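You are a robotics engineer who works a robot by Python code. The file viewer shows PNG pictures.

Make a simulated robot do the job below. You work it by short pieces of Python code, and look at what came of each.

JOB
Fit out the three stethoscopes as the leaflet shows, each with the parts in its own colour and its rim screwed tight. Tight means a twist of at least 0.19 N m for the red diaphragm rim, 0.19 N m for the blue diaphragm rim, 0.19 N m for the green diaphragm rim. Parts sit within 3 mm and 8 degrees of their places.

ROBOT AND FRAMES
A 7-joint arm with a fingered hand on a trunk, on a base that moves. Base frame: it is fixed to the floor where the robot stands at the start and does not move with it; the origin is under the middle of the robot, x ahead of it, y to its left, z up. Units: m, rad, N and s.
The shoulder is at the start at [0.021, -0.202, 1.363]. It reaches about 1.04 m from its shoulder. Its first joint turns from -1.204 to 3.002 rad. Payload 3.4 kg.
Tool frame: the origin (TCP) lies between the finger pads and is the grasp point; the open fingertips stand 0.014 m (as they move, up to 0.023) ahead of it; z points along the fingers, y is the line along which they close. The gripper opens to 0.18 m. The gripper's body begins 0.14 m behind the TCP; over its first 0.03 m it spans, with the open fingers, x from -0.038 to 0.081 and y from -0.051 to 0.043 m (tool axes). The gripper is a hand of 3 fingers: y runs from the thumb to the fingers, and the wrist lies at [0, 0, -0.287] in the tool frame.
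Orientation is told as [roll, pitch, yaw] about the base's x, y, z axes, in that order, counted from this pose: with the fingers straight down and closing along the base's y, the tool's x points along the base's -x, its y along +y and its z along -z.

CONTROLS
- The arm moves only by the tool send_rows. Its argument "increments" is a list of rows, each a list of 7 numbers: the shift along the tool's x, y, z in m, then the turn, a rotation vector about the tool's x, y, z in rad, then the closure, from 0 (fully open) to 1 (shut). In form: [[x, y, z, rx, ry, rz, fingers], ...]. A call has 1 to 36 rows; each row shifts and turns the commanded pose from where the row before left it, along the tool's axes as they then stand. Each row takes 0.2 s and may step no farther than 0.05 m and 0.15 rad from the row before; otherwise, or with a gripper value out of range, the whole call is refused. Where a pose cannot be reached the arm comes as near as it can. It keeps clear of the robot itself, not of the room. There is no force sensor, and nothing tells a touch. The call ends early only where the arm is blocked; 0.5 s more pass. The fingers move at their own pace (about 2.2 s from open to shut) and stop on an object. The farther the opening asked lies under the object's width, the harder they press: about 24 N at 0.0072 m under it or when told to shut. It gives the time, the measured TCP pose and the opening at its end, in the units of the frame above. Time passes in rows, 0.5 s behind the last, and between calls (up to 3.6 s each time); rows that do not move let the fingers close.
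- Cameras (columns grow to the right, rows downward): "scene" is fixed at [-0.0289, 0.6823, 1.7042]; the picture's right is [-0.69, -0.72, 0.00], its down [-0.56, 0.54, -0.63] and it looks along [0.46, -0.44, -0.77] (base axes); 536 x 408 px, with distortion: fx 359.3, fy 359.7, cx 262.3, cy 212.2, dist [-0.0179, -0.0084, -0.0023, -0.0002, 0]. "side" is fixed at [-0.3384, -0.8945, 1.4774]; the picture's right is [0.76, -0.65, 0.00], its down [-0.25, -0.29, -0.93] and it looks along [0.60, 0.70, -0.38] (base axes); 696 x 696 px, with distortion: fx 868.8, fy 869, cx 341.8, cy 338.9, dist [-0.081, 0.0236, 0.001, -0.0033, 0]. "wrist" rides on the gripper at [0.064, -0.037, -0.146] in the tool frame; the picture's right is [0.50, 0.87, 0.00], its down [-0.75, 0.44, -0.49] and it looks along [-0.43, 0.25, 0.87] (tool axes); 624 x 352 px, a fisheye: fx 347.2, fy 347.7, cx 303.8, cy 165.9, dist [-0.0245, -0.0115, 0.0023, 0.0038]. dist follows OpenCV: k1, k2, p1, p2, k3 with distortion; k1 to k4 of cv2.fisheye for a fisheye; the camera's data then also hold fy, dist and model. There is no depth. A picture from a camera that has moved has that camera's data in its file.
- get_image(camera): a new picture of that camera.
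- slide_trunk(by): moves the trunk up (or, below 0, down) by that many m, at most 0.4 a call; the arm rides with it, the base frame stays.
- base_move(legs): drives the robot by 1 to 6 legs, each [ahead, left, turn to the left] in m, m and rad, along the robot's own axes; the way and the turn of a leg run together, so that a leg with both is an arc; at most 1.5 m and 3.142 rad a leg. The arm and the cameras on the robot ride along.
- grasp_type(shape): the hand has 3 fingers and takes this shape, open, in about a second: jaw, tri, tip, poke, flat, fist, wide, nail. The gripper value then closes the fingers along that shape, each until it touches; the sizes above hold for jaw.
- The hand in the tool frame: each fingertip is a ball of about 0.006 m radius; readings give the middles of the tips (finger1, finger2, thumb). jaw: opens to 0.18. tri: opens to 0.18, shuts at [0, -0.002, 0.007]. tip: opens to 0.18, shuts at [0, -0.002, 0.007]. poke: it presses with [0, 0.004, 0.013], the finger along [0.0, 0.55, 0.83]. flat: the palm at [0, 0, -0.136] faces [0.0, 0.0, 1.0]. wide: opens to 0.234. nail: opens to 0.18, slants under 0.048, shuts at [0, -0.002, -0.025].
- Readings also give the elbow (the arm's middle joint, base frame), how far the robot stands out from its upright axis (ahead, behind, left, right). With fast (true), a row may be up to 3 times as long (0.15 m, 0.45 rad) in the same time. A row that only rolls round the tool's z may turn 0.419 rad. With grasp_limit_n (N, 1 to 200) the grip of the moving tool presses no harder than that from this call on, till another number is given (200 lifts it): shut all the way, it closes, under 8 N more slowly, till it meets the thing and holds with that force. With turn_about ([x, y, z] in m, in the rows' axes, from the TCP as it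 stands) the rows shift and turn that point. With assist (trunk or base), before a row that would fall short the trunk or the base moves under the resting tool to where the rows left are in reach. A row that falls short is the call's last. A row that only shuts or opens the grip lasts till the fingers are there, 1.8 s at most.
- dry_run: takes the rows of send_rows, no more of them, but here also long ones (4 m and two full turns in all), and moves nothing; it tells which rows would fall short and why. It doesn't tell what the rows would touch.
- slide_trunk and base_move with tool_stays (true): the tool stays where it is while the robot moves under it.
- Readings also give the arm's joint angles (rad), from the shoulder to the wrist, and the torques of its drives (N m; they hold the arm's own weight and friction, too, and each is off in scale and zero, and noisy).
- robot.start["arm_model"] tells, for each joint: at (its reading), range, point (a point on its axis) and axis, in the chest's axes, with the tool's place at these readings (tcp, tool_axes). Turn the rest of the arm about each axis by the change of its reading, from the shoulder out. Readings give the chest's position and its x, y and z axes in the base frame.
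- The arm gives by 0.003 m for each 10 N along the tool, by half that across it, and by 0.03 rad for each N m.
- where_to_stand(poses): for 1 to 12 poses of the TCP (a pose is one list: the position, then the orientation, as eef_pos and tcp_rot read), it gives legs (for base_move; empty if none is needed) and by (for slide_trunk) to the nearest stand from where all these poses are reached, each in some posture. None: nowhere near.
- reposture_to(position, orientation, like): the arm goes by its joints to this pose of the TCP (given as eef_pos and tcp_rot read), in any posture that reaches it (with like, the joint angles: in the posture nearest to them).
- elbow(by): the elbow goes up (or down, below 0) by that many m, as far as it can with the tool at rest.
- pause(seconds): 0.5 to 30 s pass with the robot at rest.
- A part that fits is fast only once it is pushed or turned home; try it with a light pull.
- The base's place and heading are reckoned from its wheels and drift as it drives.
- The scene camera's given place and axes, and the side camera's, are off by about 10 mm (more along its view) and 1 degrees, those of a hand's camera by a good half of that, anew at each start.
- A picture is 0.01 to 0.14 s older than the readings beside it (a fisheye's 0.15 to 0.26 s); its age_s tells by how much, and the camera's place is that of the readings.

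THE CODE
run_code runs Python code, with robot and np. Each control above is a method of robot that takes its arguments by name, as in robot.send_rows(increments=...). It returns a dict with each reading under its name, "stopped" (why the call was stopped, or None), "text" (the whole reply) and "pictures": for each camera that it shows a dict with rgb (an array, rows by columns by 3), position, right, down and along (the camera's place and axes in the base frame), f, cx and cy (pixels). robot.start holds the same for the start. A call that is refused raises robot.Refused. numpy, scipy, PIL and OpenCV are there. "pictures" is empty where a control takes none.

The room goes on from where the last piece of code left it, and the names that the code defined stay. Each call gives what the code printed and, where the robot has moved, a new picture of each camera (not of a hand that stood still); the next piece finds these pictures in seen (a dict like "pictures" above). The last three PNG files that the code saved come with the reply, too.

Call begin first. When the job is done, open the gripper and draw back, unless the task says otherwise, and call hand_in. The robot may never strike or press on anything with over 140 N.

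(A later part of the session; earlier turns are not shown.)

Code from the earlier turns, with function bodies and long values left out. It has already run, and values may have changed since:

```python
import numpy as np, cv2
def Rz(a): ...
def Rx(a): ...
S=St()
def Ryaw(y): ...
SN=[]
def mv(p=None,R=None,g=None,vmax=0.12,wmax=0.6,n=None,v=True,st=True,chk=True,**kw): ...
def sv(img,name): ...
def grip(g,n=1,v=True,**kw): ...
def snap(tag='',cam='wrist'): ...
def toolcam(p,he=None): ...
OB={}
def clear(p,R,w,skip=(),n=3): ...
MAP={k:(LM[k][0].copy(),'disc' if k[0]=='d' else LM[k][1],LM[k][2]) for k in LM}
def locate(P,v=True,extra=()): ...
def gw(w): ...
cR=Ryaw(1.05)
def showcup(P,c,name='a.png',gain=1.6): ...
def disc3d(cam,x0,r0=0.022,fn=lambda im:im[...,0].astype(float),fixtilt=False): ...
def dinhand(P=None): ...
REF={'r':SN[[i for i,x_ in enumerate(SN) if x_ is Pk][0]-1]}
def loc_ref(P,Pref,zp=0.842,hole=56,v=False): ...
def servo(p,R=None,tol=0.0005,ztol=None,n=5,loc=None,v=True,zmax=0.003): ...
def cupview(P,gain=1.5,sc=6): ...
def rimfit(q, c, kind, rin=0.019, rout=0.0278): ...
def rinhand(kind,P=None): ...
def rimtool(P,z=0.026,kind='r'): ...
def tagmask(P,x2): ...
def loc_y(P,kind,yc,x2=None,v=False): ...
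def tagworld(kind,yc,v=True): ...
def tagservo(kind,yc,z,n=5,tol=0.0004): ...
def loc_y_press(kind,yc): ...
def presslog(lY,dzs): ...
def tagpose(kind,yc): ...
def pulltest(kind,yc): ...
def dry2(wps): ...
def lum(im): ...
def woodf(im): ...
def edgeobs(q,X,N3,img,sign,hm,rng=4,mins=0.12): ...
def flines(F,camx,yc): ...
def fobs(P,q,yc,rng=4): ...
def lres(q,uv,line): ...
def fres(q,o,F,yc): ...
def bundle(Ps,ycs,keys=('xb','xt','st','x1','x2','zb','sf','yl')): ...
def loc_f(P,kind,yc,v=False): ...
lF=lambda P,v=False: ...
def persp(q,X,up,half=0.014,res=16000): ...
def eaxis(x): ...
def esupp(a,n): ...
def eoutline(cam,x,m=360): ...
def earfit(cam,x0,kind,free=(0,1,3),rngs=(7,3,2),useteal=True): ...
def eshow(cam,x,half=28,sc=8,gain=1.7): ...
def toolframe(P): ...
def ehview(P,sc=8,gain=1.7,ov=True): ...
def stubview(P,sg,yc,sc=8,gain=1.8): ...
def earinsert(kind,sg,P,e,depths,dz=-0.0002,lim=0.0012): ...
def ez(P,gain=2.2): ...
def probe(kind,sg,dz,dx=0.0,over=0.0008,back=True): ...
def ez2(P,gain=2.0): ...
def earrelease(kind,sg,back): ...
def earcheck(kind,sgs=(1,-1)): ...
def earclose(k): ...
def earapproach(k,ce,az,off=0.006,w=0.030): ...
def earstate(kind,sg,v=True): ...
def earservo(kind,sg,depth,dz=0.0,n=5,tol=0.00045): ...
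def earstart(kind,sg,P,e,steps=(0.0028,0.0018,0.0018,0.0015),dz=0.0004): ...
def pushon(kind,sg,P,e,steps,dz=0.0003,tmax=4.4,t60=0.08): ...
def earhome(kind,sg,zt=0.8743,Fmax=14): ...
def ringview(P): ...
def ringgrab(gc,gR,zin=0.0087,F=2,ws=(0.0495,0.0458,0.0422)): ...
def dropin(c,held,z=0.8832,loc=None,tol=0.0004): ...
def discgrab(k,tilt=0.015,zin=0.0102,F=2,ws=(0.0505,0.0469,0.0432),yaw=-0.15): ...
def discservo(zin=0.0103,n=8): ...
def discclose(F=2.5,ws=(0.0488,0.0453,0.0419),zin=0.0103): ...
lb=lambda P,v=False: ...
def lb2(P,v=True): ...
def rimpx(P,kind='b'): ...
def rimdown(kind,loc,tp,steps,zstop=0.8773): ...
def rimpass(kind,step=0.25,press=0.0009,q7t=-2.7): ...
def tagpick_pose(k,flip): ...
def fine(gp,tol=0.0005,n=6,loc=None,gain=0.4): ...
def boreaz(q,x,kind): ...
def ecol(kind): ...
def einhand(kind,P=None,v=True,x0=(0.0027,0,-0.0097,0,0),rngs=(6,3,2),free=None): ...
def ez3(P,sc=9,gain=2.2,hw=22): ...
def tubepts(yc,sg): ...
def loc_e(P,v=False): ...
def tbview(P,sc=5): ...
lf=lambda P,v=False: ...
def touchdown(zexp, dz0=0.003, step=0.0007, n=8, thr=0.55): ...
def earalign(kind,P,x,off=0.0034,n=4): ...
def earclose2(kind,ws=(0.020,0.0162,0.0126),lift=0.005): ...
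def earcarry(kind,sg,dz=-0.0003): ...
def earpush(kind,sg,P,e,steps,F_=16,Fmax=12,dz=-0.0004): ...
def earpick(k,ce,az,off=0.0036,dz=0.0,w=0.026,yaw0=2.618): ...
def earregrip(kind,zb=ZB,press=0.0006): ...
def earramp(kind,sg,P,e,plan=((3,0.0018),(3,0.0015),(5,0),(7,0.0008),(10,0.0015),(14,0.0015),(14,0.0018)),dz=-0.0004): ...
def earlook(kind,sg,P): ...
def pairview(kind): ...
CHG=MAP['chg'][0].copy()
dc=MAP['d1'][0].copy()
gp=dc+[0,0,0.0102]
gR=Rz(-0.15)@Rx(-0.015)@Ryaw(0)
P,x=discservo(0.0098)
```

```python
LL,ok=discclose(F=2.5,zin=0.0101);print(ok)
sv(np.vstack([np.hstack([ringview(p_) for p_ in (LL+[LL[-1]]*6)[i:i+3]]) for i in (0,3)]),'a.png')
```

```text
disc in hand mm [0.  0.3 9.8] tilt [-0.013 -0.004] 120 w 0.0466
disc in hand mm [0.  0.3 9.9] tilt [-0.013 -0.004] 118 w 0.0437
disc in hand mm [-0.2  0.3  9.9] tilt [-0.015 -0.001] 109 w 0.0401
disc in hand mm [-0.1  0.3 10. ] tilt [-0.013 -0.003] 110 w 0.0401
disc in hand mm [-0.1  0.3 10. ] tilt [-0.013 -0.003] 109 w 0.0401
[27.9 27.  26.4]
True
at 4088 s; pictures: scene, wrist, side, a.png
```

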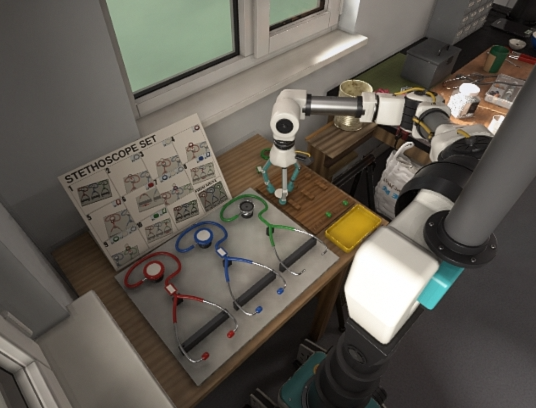

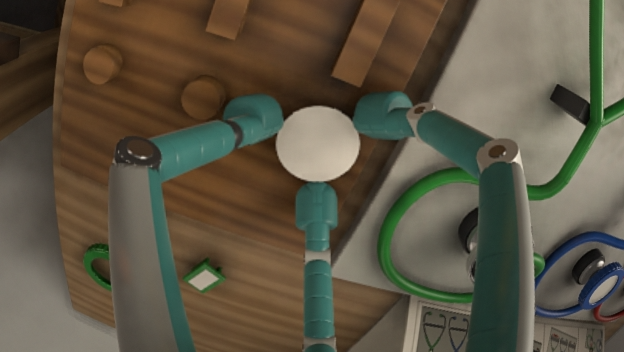

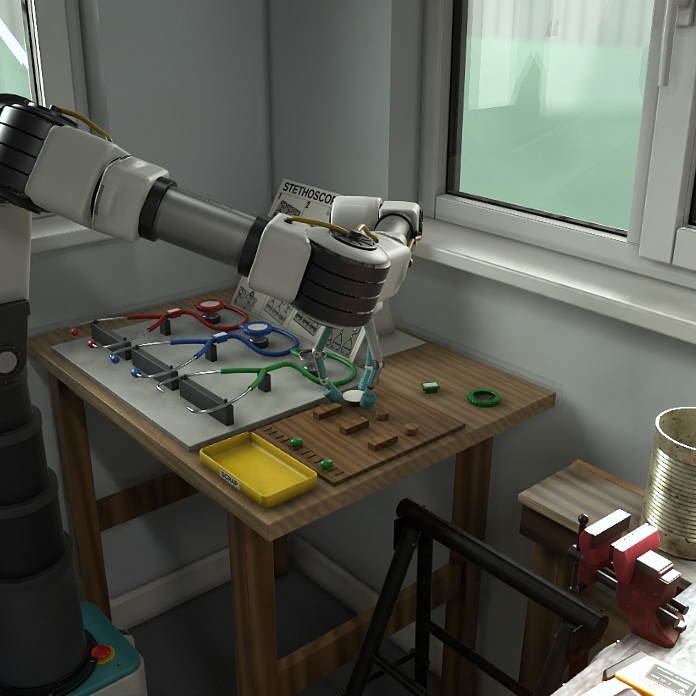

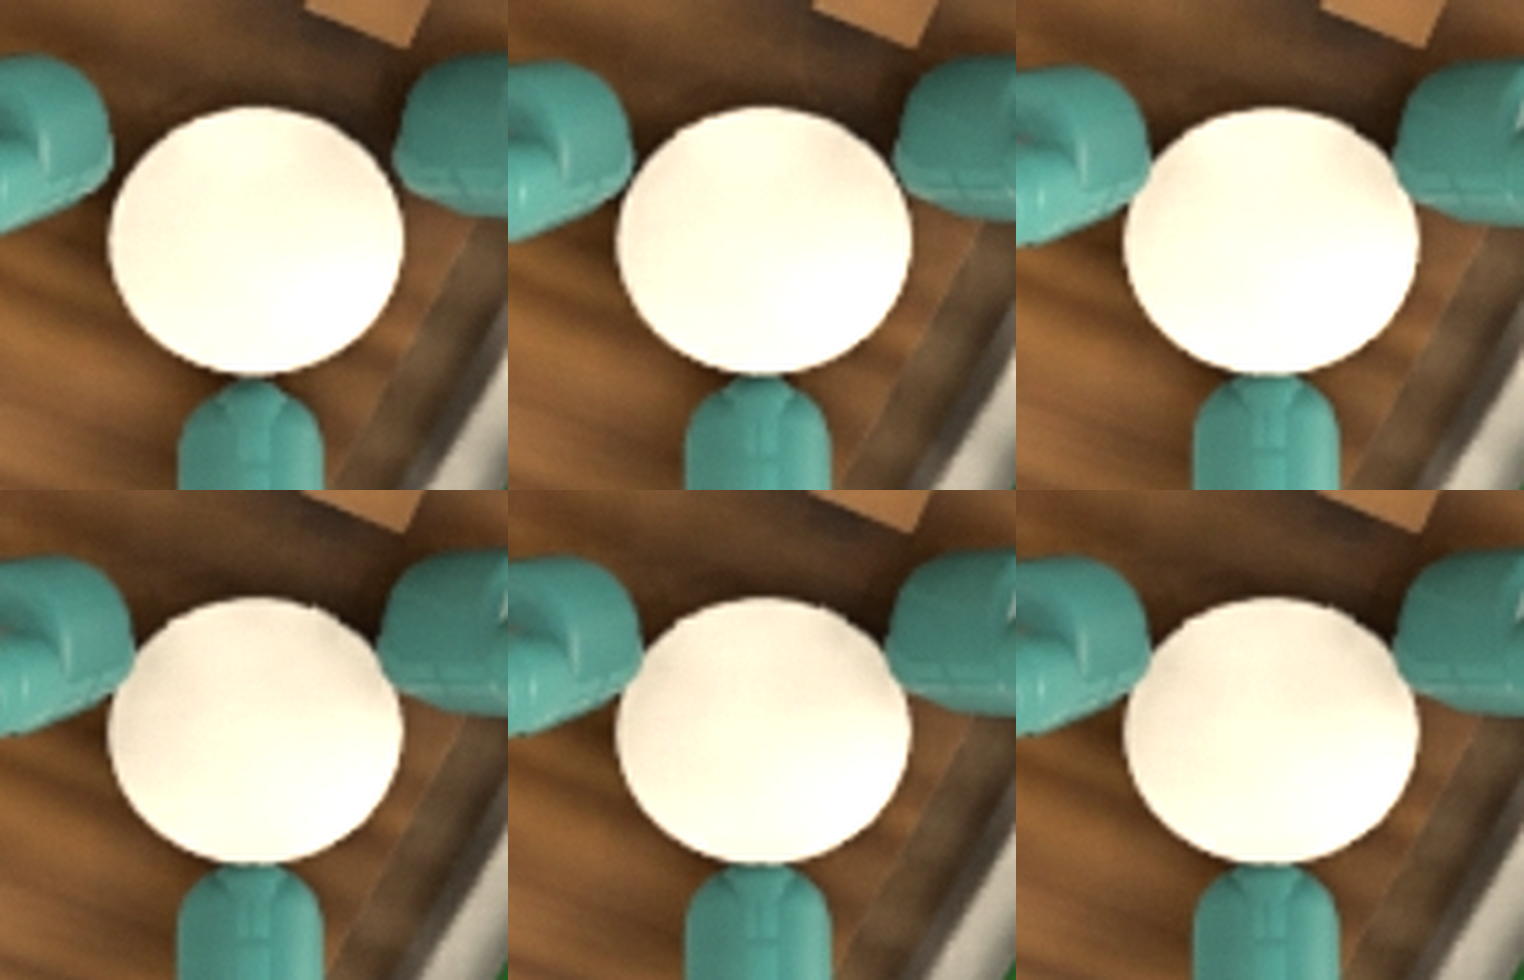

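```python
MAP.pop('d1');OB.pop('d1');MAP.pop('chg')
mv(S.p+[0,0,0.008],vmax=0.015,v=False);P,x=dinhand();assert abs(x[2]-0.010)<0.0012
mv([S.p[0],S.p[1],0.905],vmax=0.04,v=False);P,x=dinhand()
mv([CHG[0]-0.001,CHG[1],0.903],cR,vmax=0.05,wmax=0.4,v=False);P,x=dinhand()
def lg(P,v=True): return loc_ref(P,REF['g'],v=v)
mv([CHG[0]-0.001,CHG[1],0.892],vmax=0.03,v=False)
def discworld(P,loc,c):
    loc(P,False);x,n=disc3d(P['q'],np.r_[P['tcp'][0]-[0,0,0.0103],0,0]);xt,_=disc3d(toolcam(P),[0,0,0.010,0,0])
    w=P['tcp'][0]+P['tcp'][1]@np.r_[xt[:2],xt[2]];print(' tcp',np.round(P['tcp'][0],4),'disc off mm',np.round((x[:3]-c)*1000,2),'in hand',np.round(xt[:3]*1000,1),np.round(xt[3:],3));return x,xt
P=snap();x,xt=discworld(P,lg,CHG);showcup(P,CHG)
```

```text
disc in hand mm [-0.2  0.3 10.1] tilt [-0.016 -0.004] 110 w 0.0401
disc in hand mm [-0.2  0.3 10.2] tilt [-0.018 -0.004] 110 w 0.0401
disc in hand mm [-0.6  0.7 11.1] tilt [-0.024 -0.015] 106 w 0.0401
 tcp [0.5395 0.2194 0.8896] disc off mm [-0.46  0.99 14.2 ] in hand [-0.4  0.5 10.9] [-0.034 -0.017]
at 4107 s; pictures: scene, wrist, side, a.png
```

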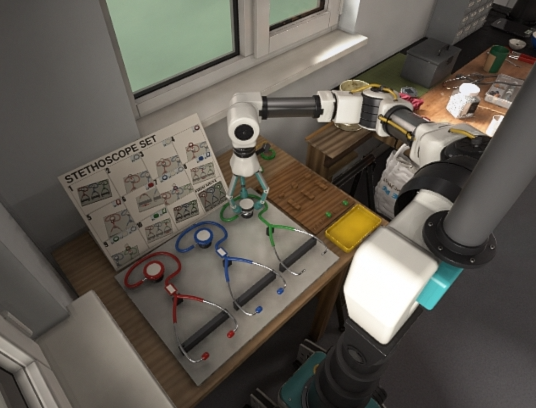

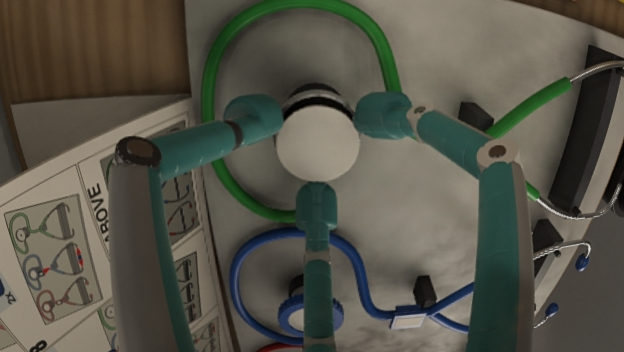

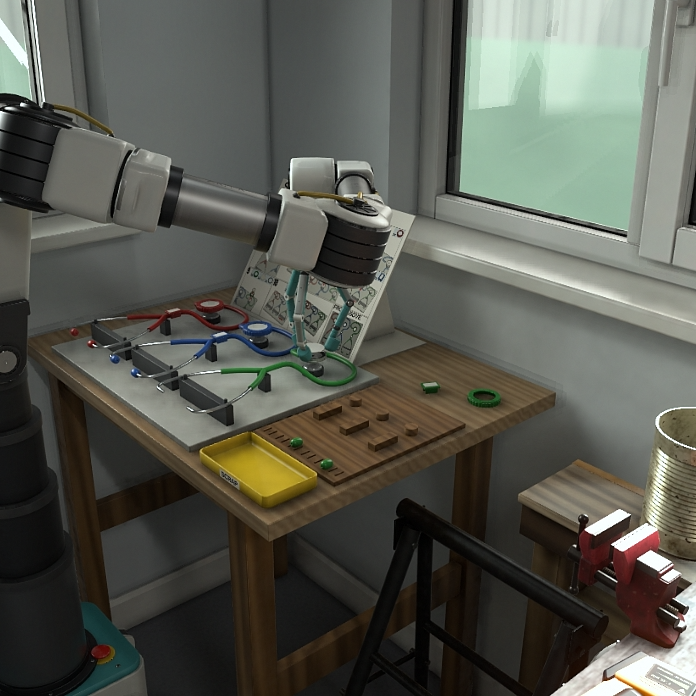

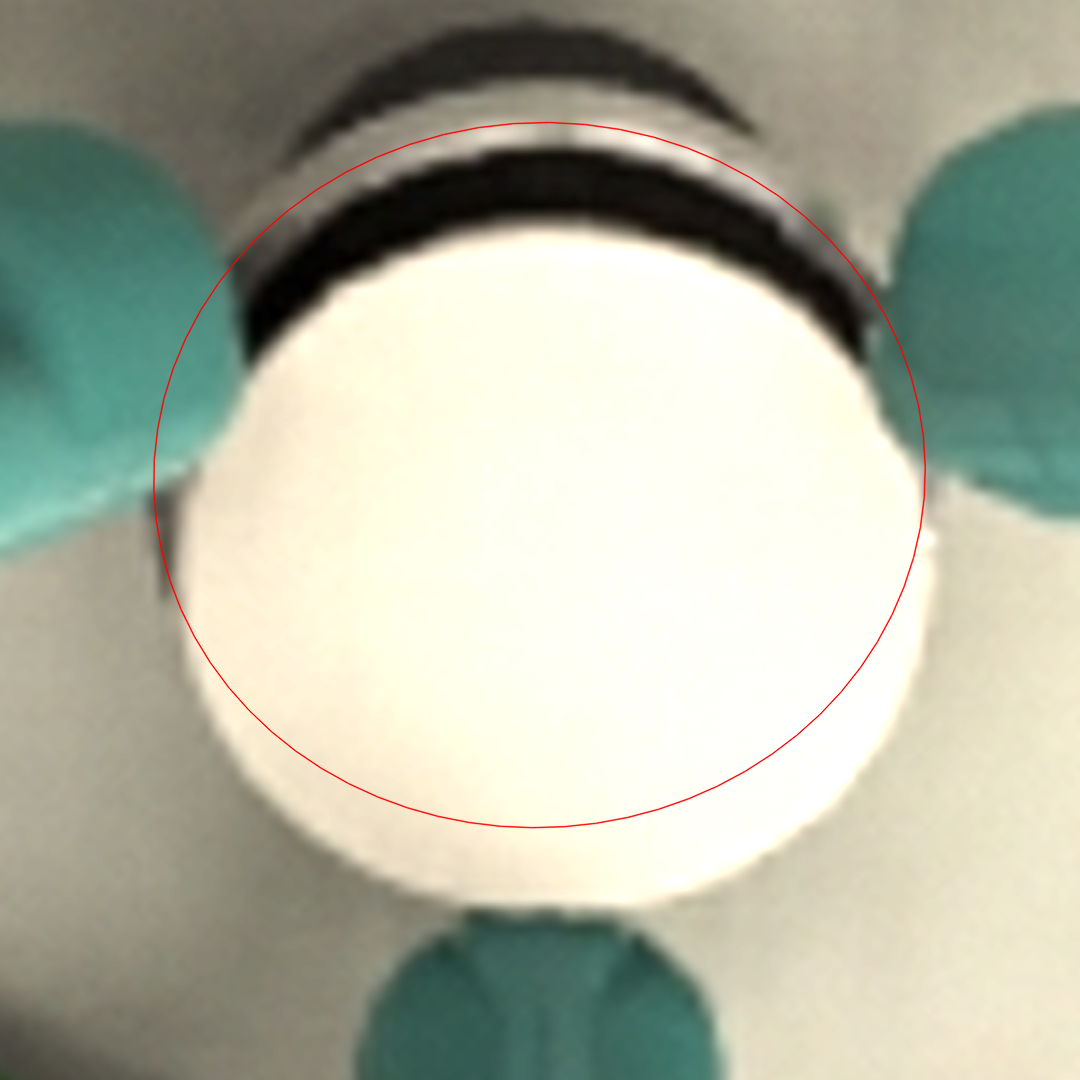

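```python
mv(S.p+np.r_[(CHG-x[:3])[:2]*0.8,-0.006],n=8,v=False);P=snap();x,xt=discworld(P,lg,CHG)
for i in range(8):
    e=CHG[:2]+[0,0.0001]-x[:2]
    if np.linalg.norm(e)<0.00036 and abs(P['tcp'][0][2]-0.8832)<0.0008: break
    if xt[2]>0.0125: print('slipped');break
    mv(S.p+np.r_[e*0.55,np.clip((0.8832-P['tcp'][0][2])*0.6,-0.0005,0.0005)],n=4,v=False);P=snap();x,xt=discworld(P,lg,CHG)
showcup(P,CHG,gain=1.3)
```

```text
tcp [0.5398 0.218  0.8827] disc off mm [-0.2  -0.56  8.48] in hand [-0.2  0.3  9.6] [-0.049 -0.001]
 tcp [0.5397 0.2183 0.8825] disc off mm [-0.17 -0.49  8.5 ] in hand [-0.1  0.1  9.4] [-0.023  0.004]
 tcp [0.5409 0.2186 0.8832] disc off mm [1.29 0.39 8.74] in hand [-0.8  0.3 10. ] [-0.024 -0.011]
 tcp [0.5398 0.2183 0.883 ] disc off mm [-0.06 -0.02  7.96] in hand [-0.6  0.4 10.5] [-0.025 -0.006]
at 4122 s; pictures: scene, wrist, side, a.png
```

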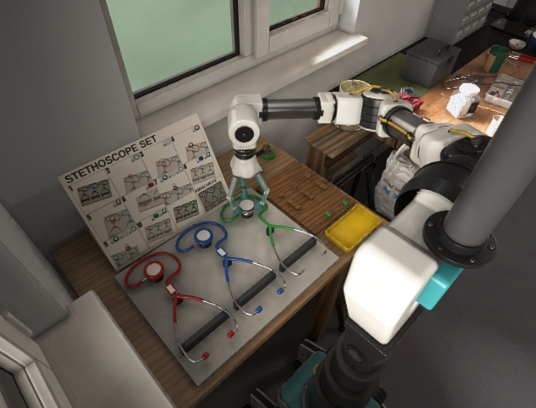

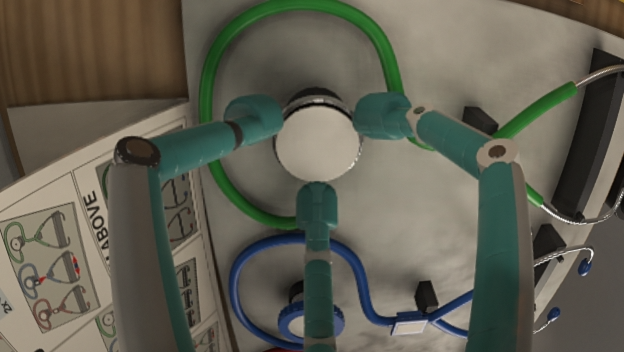

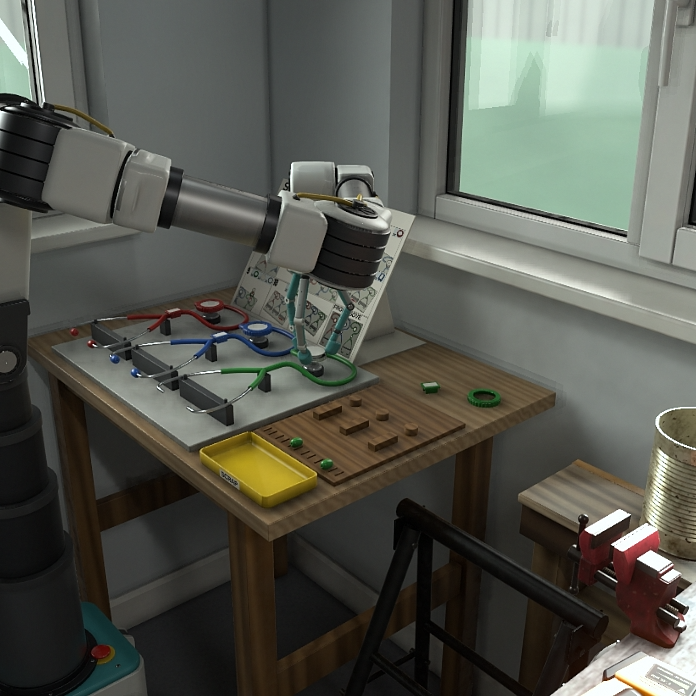

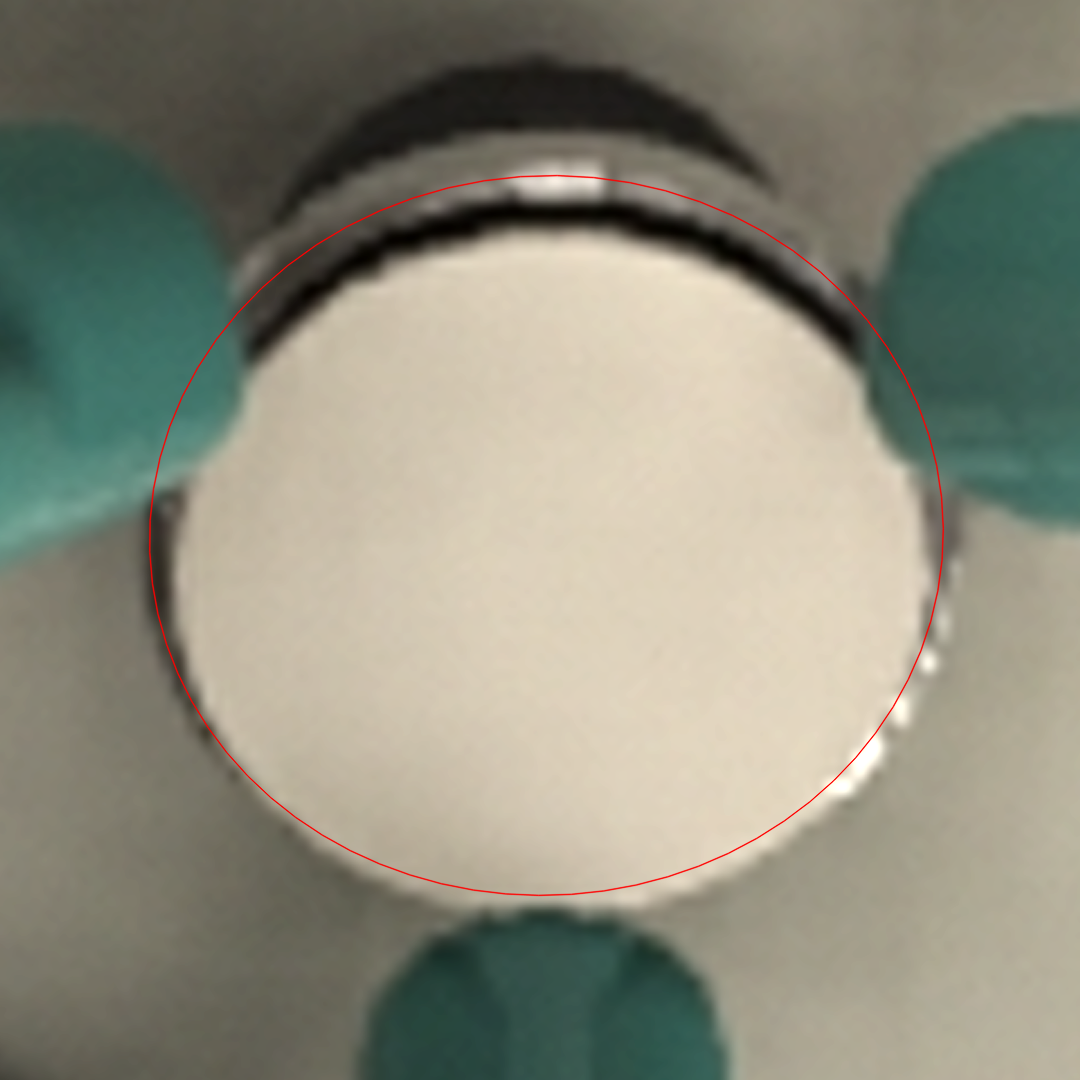

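```python
grip(gw(0.056),2)
P=snap();lg(P,True);x,n=disc3d(P['q'],np.r_[CHG+[0,0,0.003],0,0]);print(P['tcp'][0],np.round((x[:3]-CHG)*1000,2),x[3:],n);showcup(P,CHG,gain=1.4);REF['g2']=P
```

```text
g 0.6888888888888889 w 0.055 [[0.0299, 0.017, 0.0089], [-0.0297, 0.0169, 0.0081], [-0.0004, -0.0341, 0.0073]]
  ref n 119 med 0.06 d [-1.1 -0.8  0.5 -1.4  0.9 -0.5]
[0.5398 0.2182 0.883 ] [-0.26  0.83  1.02] [-0.0072 -0.0105] 120
at 4124 s; pictures: scene, wrist, side, a.png
```

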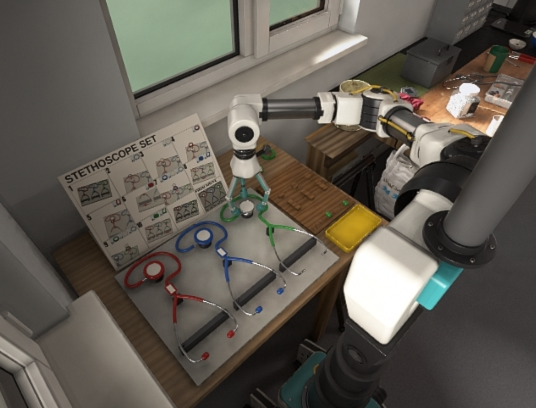

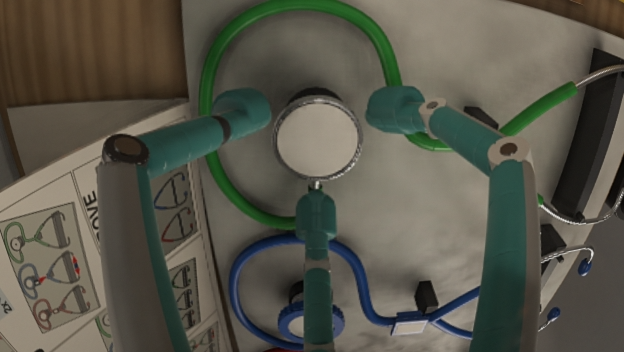

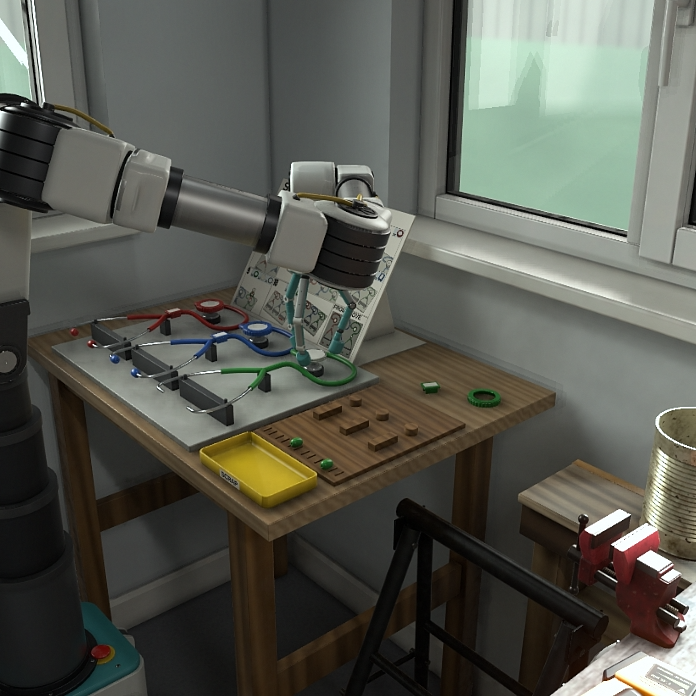

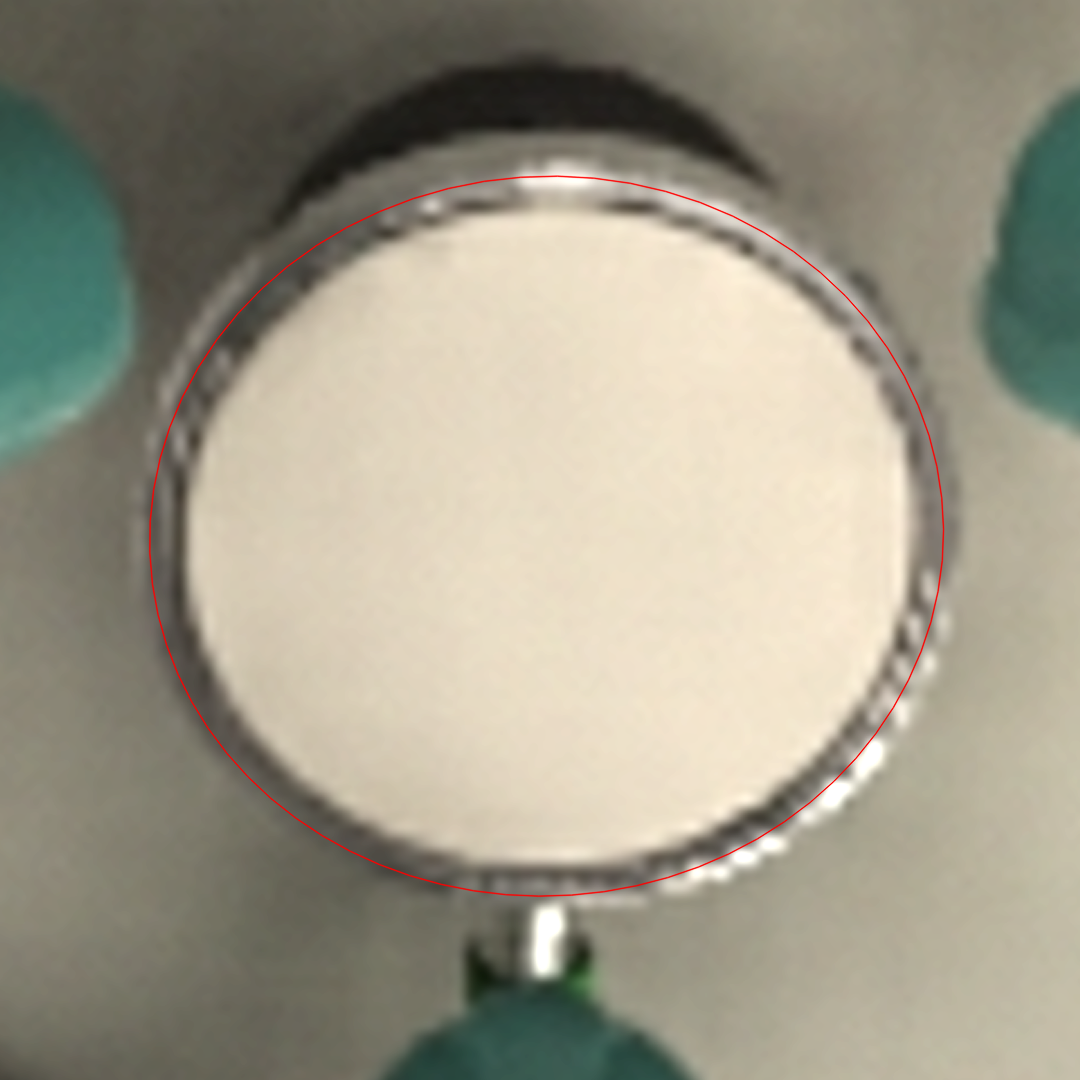

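```python
mv([S.p[0],S.p[1],0.915],vmax=0.05,v=False);grip(gw(0.067),2,v=False)
rc=MAP['rimg'][0].copy();rR=Ryaw(0.0)
mv([0.60,0.03,0.90],Ryaw(0.2),v=False);mv([rc[0]-0.002,rc[1],0.878],rR,vmax=0.08)
P=snap();locate(P);print(P['tcp'][0],rimfit(P['q'],rc,'g'),rimtool(P,0.045,'g'))
```

```text
s4 t 4141.3 pos [ 0.71   -0.035   0.8728] rpy [-0.001  0.002  0.006] err mm [ 2.8  1.5 -5.2] rot [-0.001  0.002  0.006] w 0.0656 q [ 1.26  0.65 -1.17  0.72 -1.9   1.51  1.61]
  loc {'rimg': 0.1} d [ 0.9  0.1 -0.1 -0.3 -1.3  0.3]
[ 0.7115 -0.0345  0.8737] (array([ 0.7091, -0.0365,  0.8273]), array([0.0186, 0.0275]), [40, 50]) (array([ 0.0021, -0.002 ,  0.0463,  0.0024,  0.0205]), array([-0.0021, -0.002 , -0.0463]))
at 4141 s; pictures: scene, wrist, side
```

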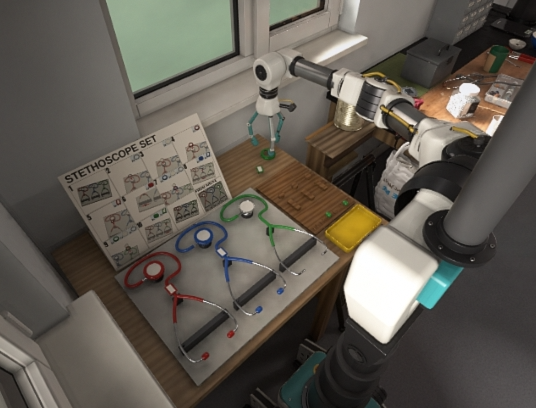

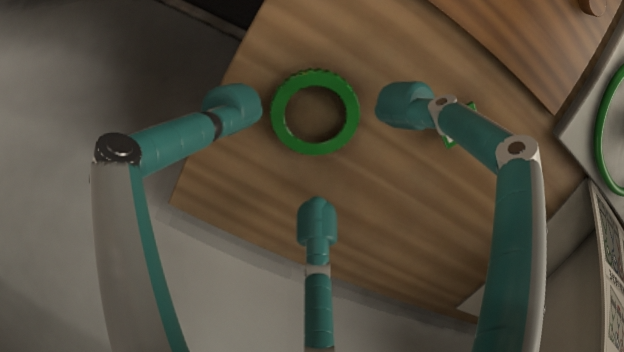

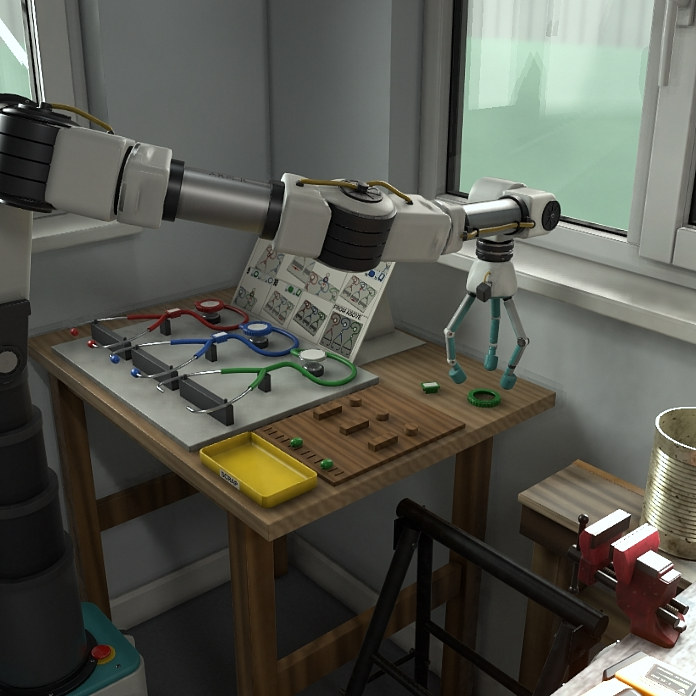

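```python
mv(S.p+[-0.0021,-0.002,-0.028],vmax=0.04)
for zt in [0.0175,0.011,0.0085]:
    for i in range(3):
        P=snap();x,wv=rimtool(P,zt if i else x[2] if zt<0.017 else 0.018,'g');e=wv+[0,0,zt];print(np.round(x[:3]*1000,1),S.r['eef_pos'],S.r['joint torques'])
        if np.linalg.norm(e[:2])<0.0009 and abs(e[2])<0.001: break
        mv(S.p+np.clip(e,-0.007,0.007)*0.85,n=4,v=False)
t0=np.array(S.r['joint torques'])
for i in range(4):
    mv(S.p-[0,0,0.0007],n=3,v=False);P=snap();x,wv=rimtool(P,0.007,'g');dt=np.array(S.r['joint torques'])-t0;print(np.round(x[:3]*1000,1),S.r['eef_pos'],np.round(dt,1))
    if x[2]<0.0068 or dt[0]<-1.2: break
sv(cupview(P,1.5,7),'a.png')
```

```text
s2 t 4146.0 pos [ 0.7063 -0.0377  0.8481] rpy [-0.001  0.004  0.006] err mm [ 1.2  0.8 -1.9] rot [-0.001  0.004  0.006] w 0.0656 q [ 1.23  0.64 -1.17  0.7  -1.9   1.47  1.59]
[-0.6  0.7 19.2] [0.7063, -0.0377, 0.8481] [24.94, 3.87, 6.54, 2.32, 0.62, 0.1, 0.02]
[-0.6  0.1 17.7] [0.708, -0.0371, 0.8455] [24.84, 3.63, 6.94, 2.35, 0.68, 0.14, 0.01]
[-0.5  0.1 17.7] [0.708, -0.0371, 0.8455] [24.84, 3.63, 6.94, 2.35, 0.68, 0.14, 0.01]
[ 0.3  0.1 12.5] [0.7089, -0.0374, 0.8401] [24.9, 3.74, 6.81, 2.32, 0.67, 0.15, 0.05]
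[ 0.2 -0.1 11.1] [0.7088, -0.0366, 0.8388] [25.18, 3.91, 6.74, 2.26, 0.64, 0.11, 0.0]
[ 0.3 -0.1 11.1] [0.7088, -0.0366, 0.8388] [25.18, 3.91, 6.74, 2.26, 0.64, 0.11, 0.0]
[-0.8  0.6  9.7] [0.7079, -0.0374, 0.8377] [24.9, 3.35, 6.68, 2.41, 0.65, 0.07, 0.02]
[0.8 0.2 8.6] [0.7085, -0.038, 0.8353] [24.95, 3.64, 6.83, 2.24, 0.7, 0.1, -0.02]
[ 0.9 -0.2  7.6] [0.7102, -0.0361, 0.834] [-0.4 -0.2 -0.4 -0.  -0.1 -0.   0. ]
[ 0.3 -0.5  7.3] [0.708, -0.0375, 0.8343] [-1.2  0.3 -0.4 -0.  -0.2 -0.2  0.1]
[ 0.9 -1.4  6.9] [0.7091, -0.0359, 0.8348] [-2.2  0.8 -1.1 -0.4 -0.5  0.   0. ]
at 4203 s; pictures: scene, wrist, side, a.png
```

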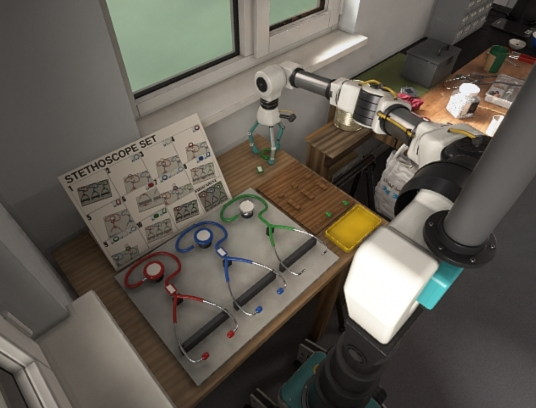

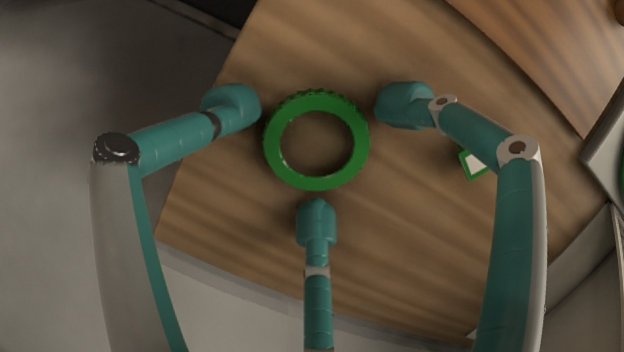

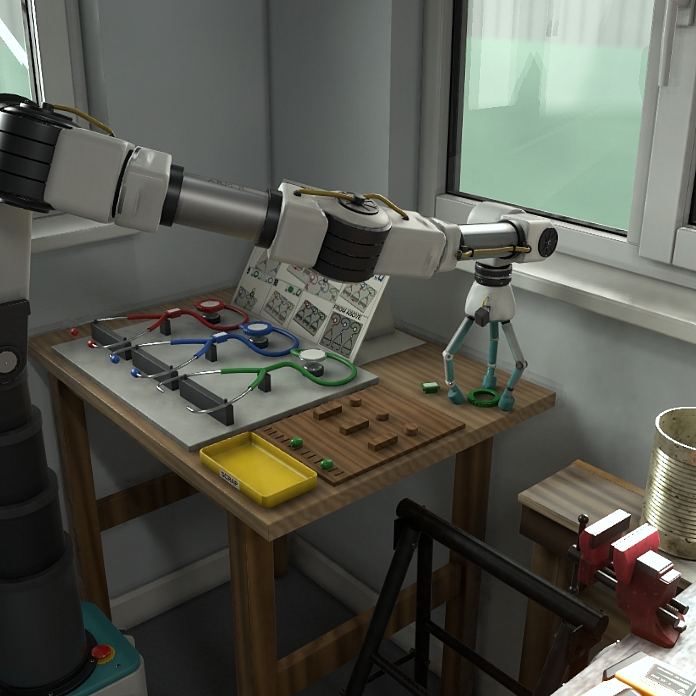

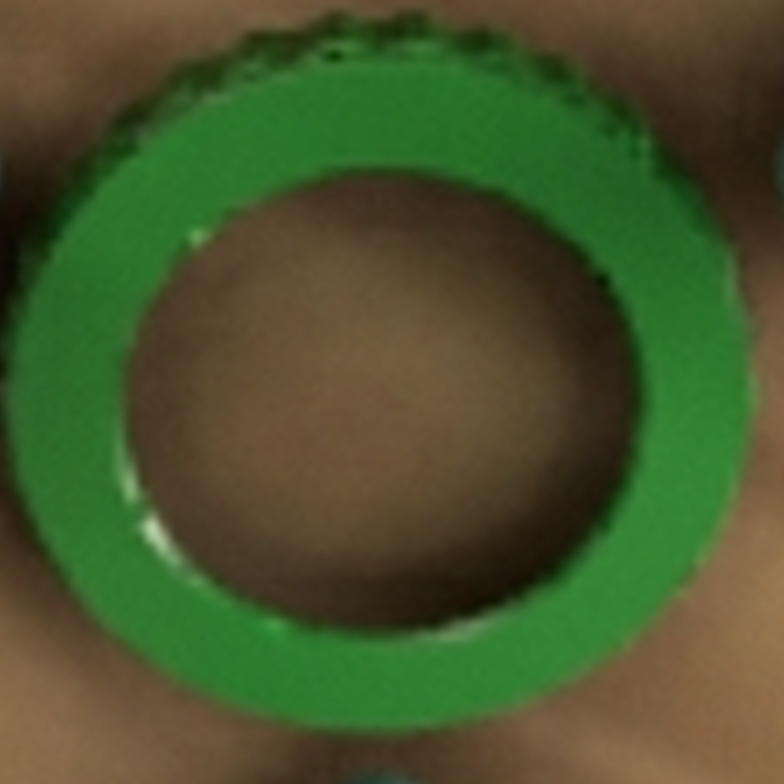

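```python
grip(gw(0.059),1,grasp_limit_n=5);grip(gw(0.050),3,grasp_limit_n=5);P,x=rinhand('g');LL=[P]
del MAP['rimg']
mv(S.p+[0,0,0.006],n=5,v=False);P,x=rinhand('g');print(S.r['eef_pos'],rimpx(P,'g'));LL.append(P)
S.r=robot.pause(seconds=4);P,x=rinhand('g');print(rimpx(P,'g'),S.r['fingertips']);LL.append(P)
sv(np.hstack([cupview(p_,1.5,4) for p_ in LL]),'a.png')
```

```text
g 0.6722222222222223 w 0.0596 [[0.0327, 0.0189, 0.0064], [-0.0323, 0.0181, 0.0075], [0.0, -0.0361, 0.0076]]
g 0.7222222222222222 w 0.0521 [[0.0283, 0.0169, 0.0068], [-0.0289, 0.0164, 0.0069], [0.0001, -0.0301, 0.0075]]
rim in hand mm [0.1 1.7 6.4] tilt [ 0.006 -0.004] w 0.0521 tq7 0.05
rim in hand mm [-0.1  1.7  7. ] tilt [-0.001  0.003] w 0.0515 tq7 -0.02
[0.709, -0.0372, 0.8389] ([95.47, 114.55], [179.83], [])
rim in hand mm [-0.2  1.5  7.1] tilt [0.003 0.001] w 0.0515 tq7 0.01
([95.52, 114.39], [179.72], []) [[0.0283, 0.0169, 0.0068], [-0.0286, 0.0158, 0.0073], [0.0007, -0.0318, 0.0076]]
at 4220 s; pictures: scene, wrist, side, a.png
```

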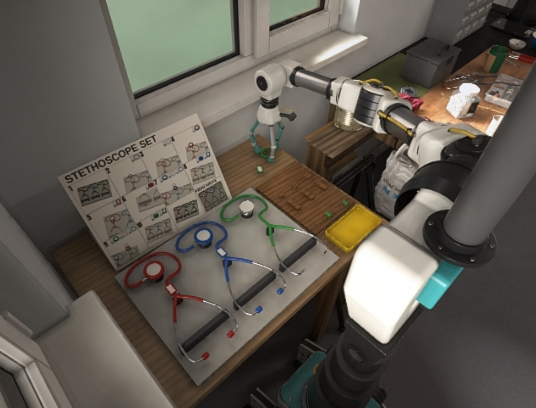

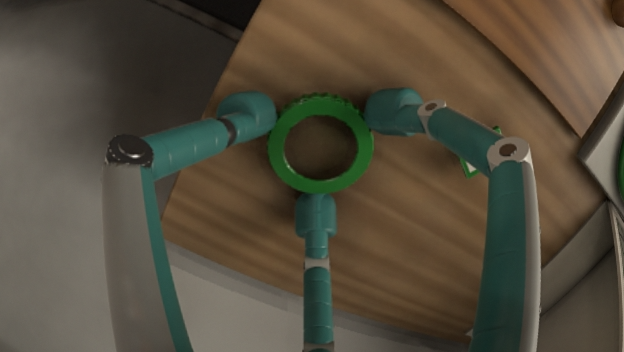

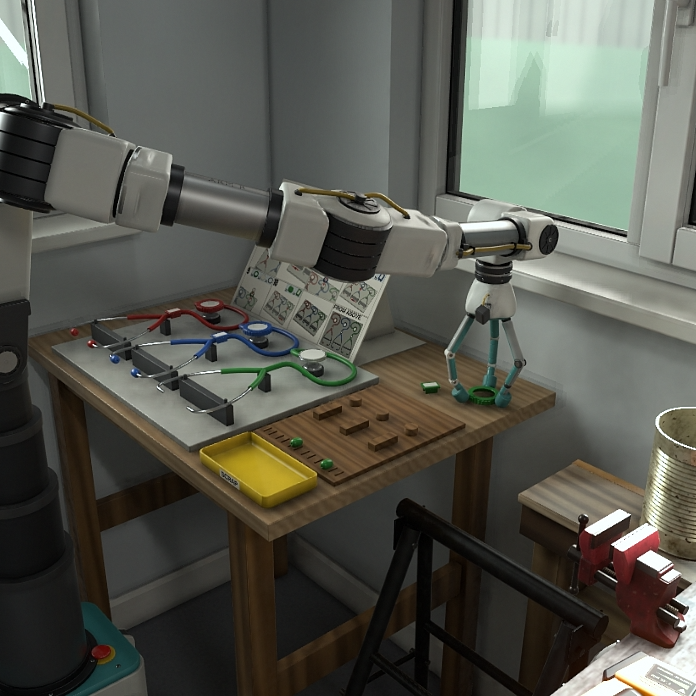

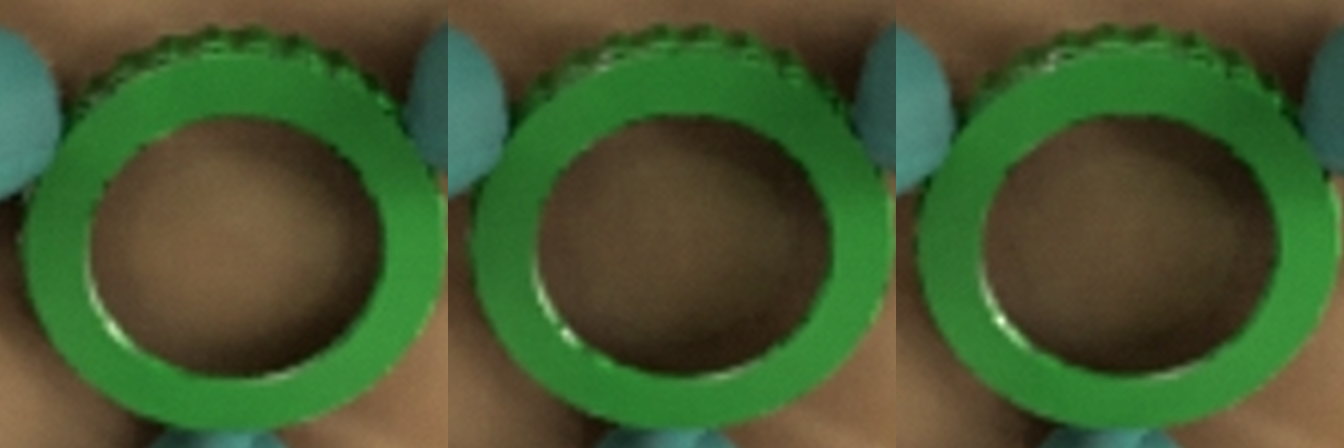

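```python
LL=[]
for p_,yaw in [([S.p[0],S.p[1],0.866],0.0),([0.60,-0.01,0.872],0.2),([0.55,0.09,0.904],0.6),([CHG[0],CHG[1],0.904],1.05)]:
    mv(p_,Ryaw(yaw),vmax=0.06,v=False);P,x=rinhand('g');px=rimpx(P,'g');print(px);LL.append(P)
    if x[2]>0.0092 or np.abs(x[3:]).max()>0.08: print('CREEP');break
sv(np.hstack([cupview(p_,1.5,4) for p_ in LL]),'a.png')
```

```text
rim in hand mm [0.8 1.1 7. ] tilt [-0.004 -0.002] w 0.0517 tq7 -0.03
([113.32], [179.47], [])
rim in hand mm [1.1 1.1 6.1] tilt [0.002 0.011] w 0.0525 tq7 0.0
([97.48, 113.21], [179.82], [])
rim in hand mm [1.  0.5 5.1] tilt [0.005 0.036] w 0.0525 tq7 0.03
([114.15], [180.31], [])
rim in hand mm [0.8 1.  7.5] tilt [-0.008 -0.023] w 0.0524 tq7 0.03
([114.05], [174.37], [194.05])
at 4240 s; pictures: scene, wrist, side, a.png
```

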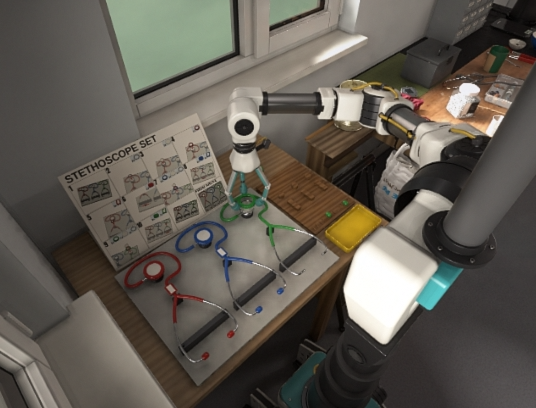

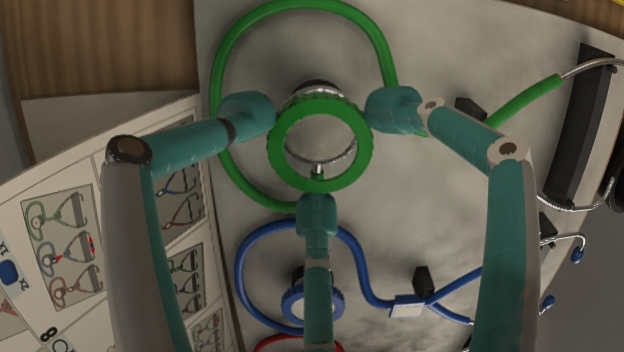

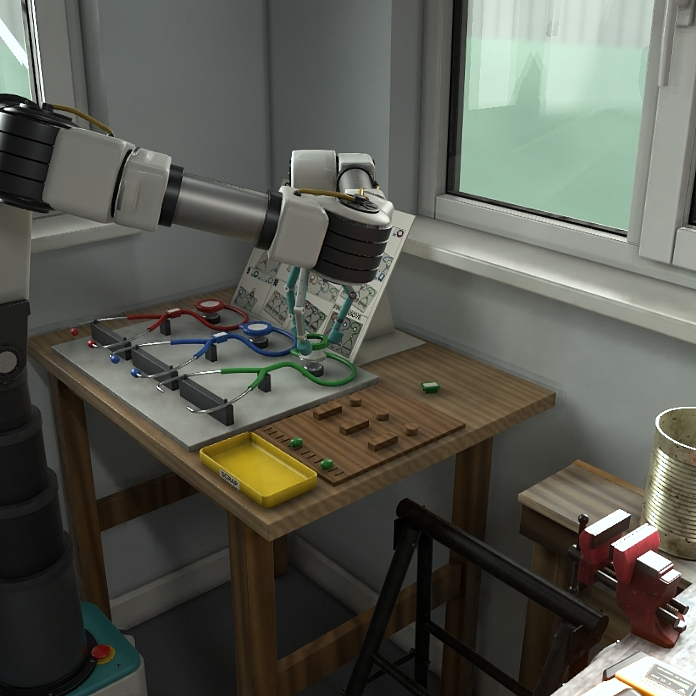

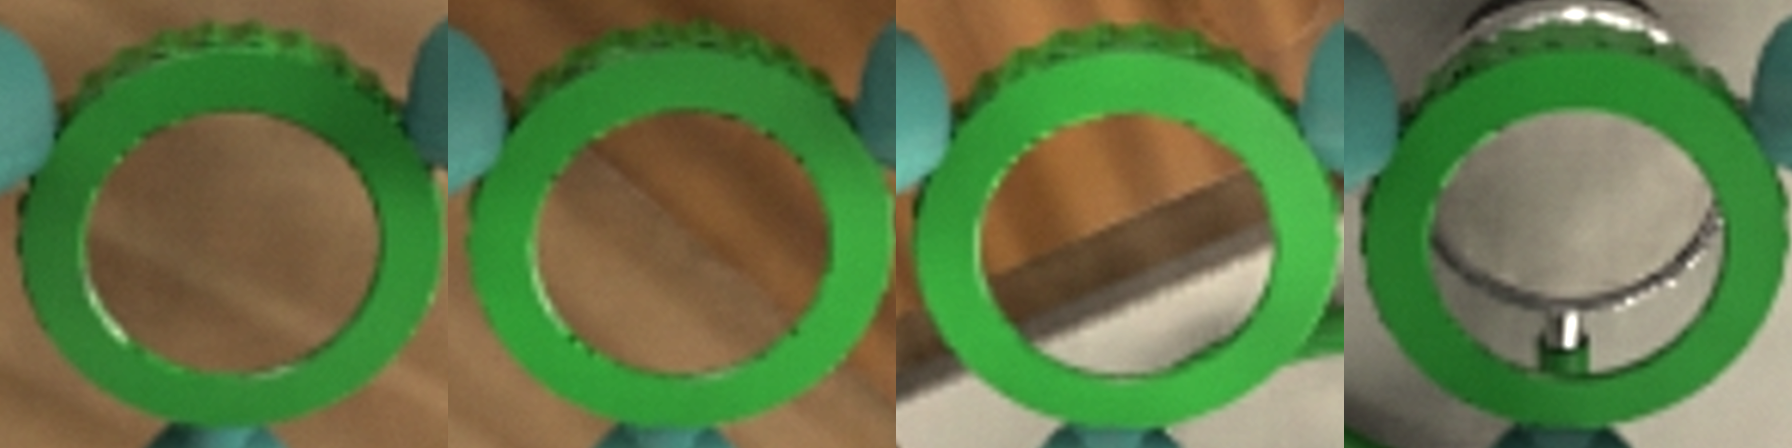

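```python
def lg2(P,v=True): return loc_ref(P,REF['g2'],hole=66,v=v)
lg2(P);tp=CHG+[0.0014,-0.0005,0];tp[2]=0.8875
mv(S.p+(tp+[0,0,0.002]-P['tcp'][0]),vmax=0.02,v=False)
P=servo(tp,cR,tol=0.0005,ztol=0.001,n=5,loc=lg2,zmax=0.003);rinhand('g',P)
P=rimdown('g',lg2,tp,[0.002,0.0015,0.0012,0.0012,0.0012,0.0012,0.0012,0.001]);showcup(P,CHG)
```

```text
ref n 115 med 0.42 d [-1.3 -0.2  0.3  1.1  2.5 -2.4]
  servo err mm [-0.25  0.4  -0.48] mrad [-2.3 -0.5 -6.3]
rim in hand mm [0.5 0.7 7.5] tilt [-0.022 -0.009] w 0.0524 tq7 0.04
cz 0.8884 tcp [0.5408 0.2186 0.8859] lag -0.1 rim [0.5 0.7 7.3] [-0.02 -0.01] ([114.24], [180.4], [194.57]) [21.67, 1.47, 9.67, 2.16, 0.69, 0.14, 0.02]
cz 0.8869 tcp [0.5407 0.2188 0.8835] lag -0.9 rim [0.5 0.7 7.3] [-0.02  -0.013] ([114.36], [180.37], [194.88]) [21.79, 1.6, 9.99, 2.57, 0.7, 0.1, 0.02]
cz 0.8857 tcp [0.5411 0.2185 0.8823] lag -1.0 rim [0.6 0.8 7.3] [-0.018 -0.015] ([114.3], [180.24], [194.61]) [21.75, 2.02, 9.96, 2.2, 0.69, 0.08, 0.0]
cz 0.8845 tcp [0.5413 0.2192 0.8813] lag -0.8 rim [0.8 0.8 7.1] [-0.015 -0.012] ([114.12], [180.02], [194.43]) [21.96, 1.23, 10.13, 2.64, 0.7, -0.03, 0.01]
cz 0.8833 tcp [0.5414 0.2188 0.88  ] lag -0.9 rim [1.1 0.7 6.8] [-0.011 -0.011] ([113.79], [179.81], [193.87]) [22.06, 1.5, 10.5, 2.32, 0.55, -0.17, 0.06]
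cz 0.8821 tcp [0.5413 0.2186 0.8782] lag -1.5 rim [1.2 0.9 7.1] [-0.009 -0.012] ([113.76], [179.78], [193.8]) [22.42, 0.49, 10.49, 2.89, 0.83, -0.16, 0.05]
cz 0.8809 tcp [0.541  0.2188 0.878 ] lag -0.5 rim [1.1 0.6 7. ] [-0.013 -0.013] ([113.45], [179.86], [193.81]) [21.46, 1.1, 9.92, 2.78, 0.9, -0.04, 0.02]
cz 0.8799 tcp [0.5411 0.2186 0.8776] lag 0.1 rim [1.1 0.8 6.5] [-0.01  -0.014] ([114.25], [180.6], [194.74]) [20.87, 1.89, 9.46, 2.33, 0.45, 0.06, 0.01]
at 4267 s; pictures: scene, wrist, side, a.png
```

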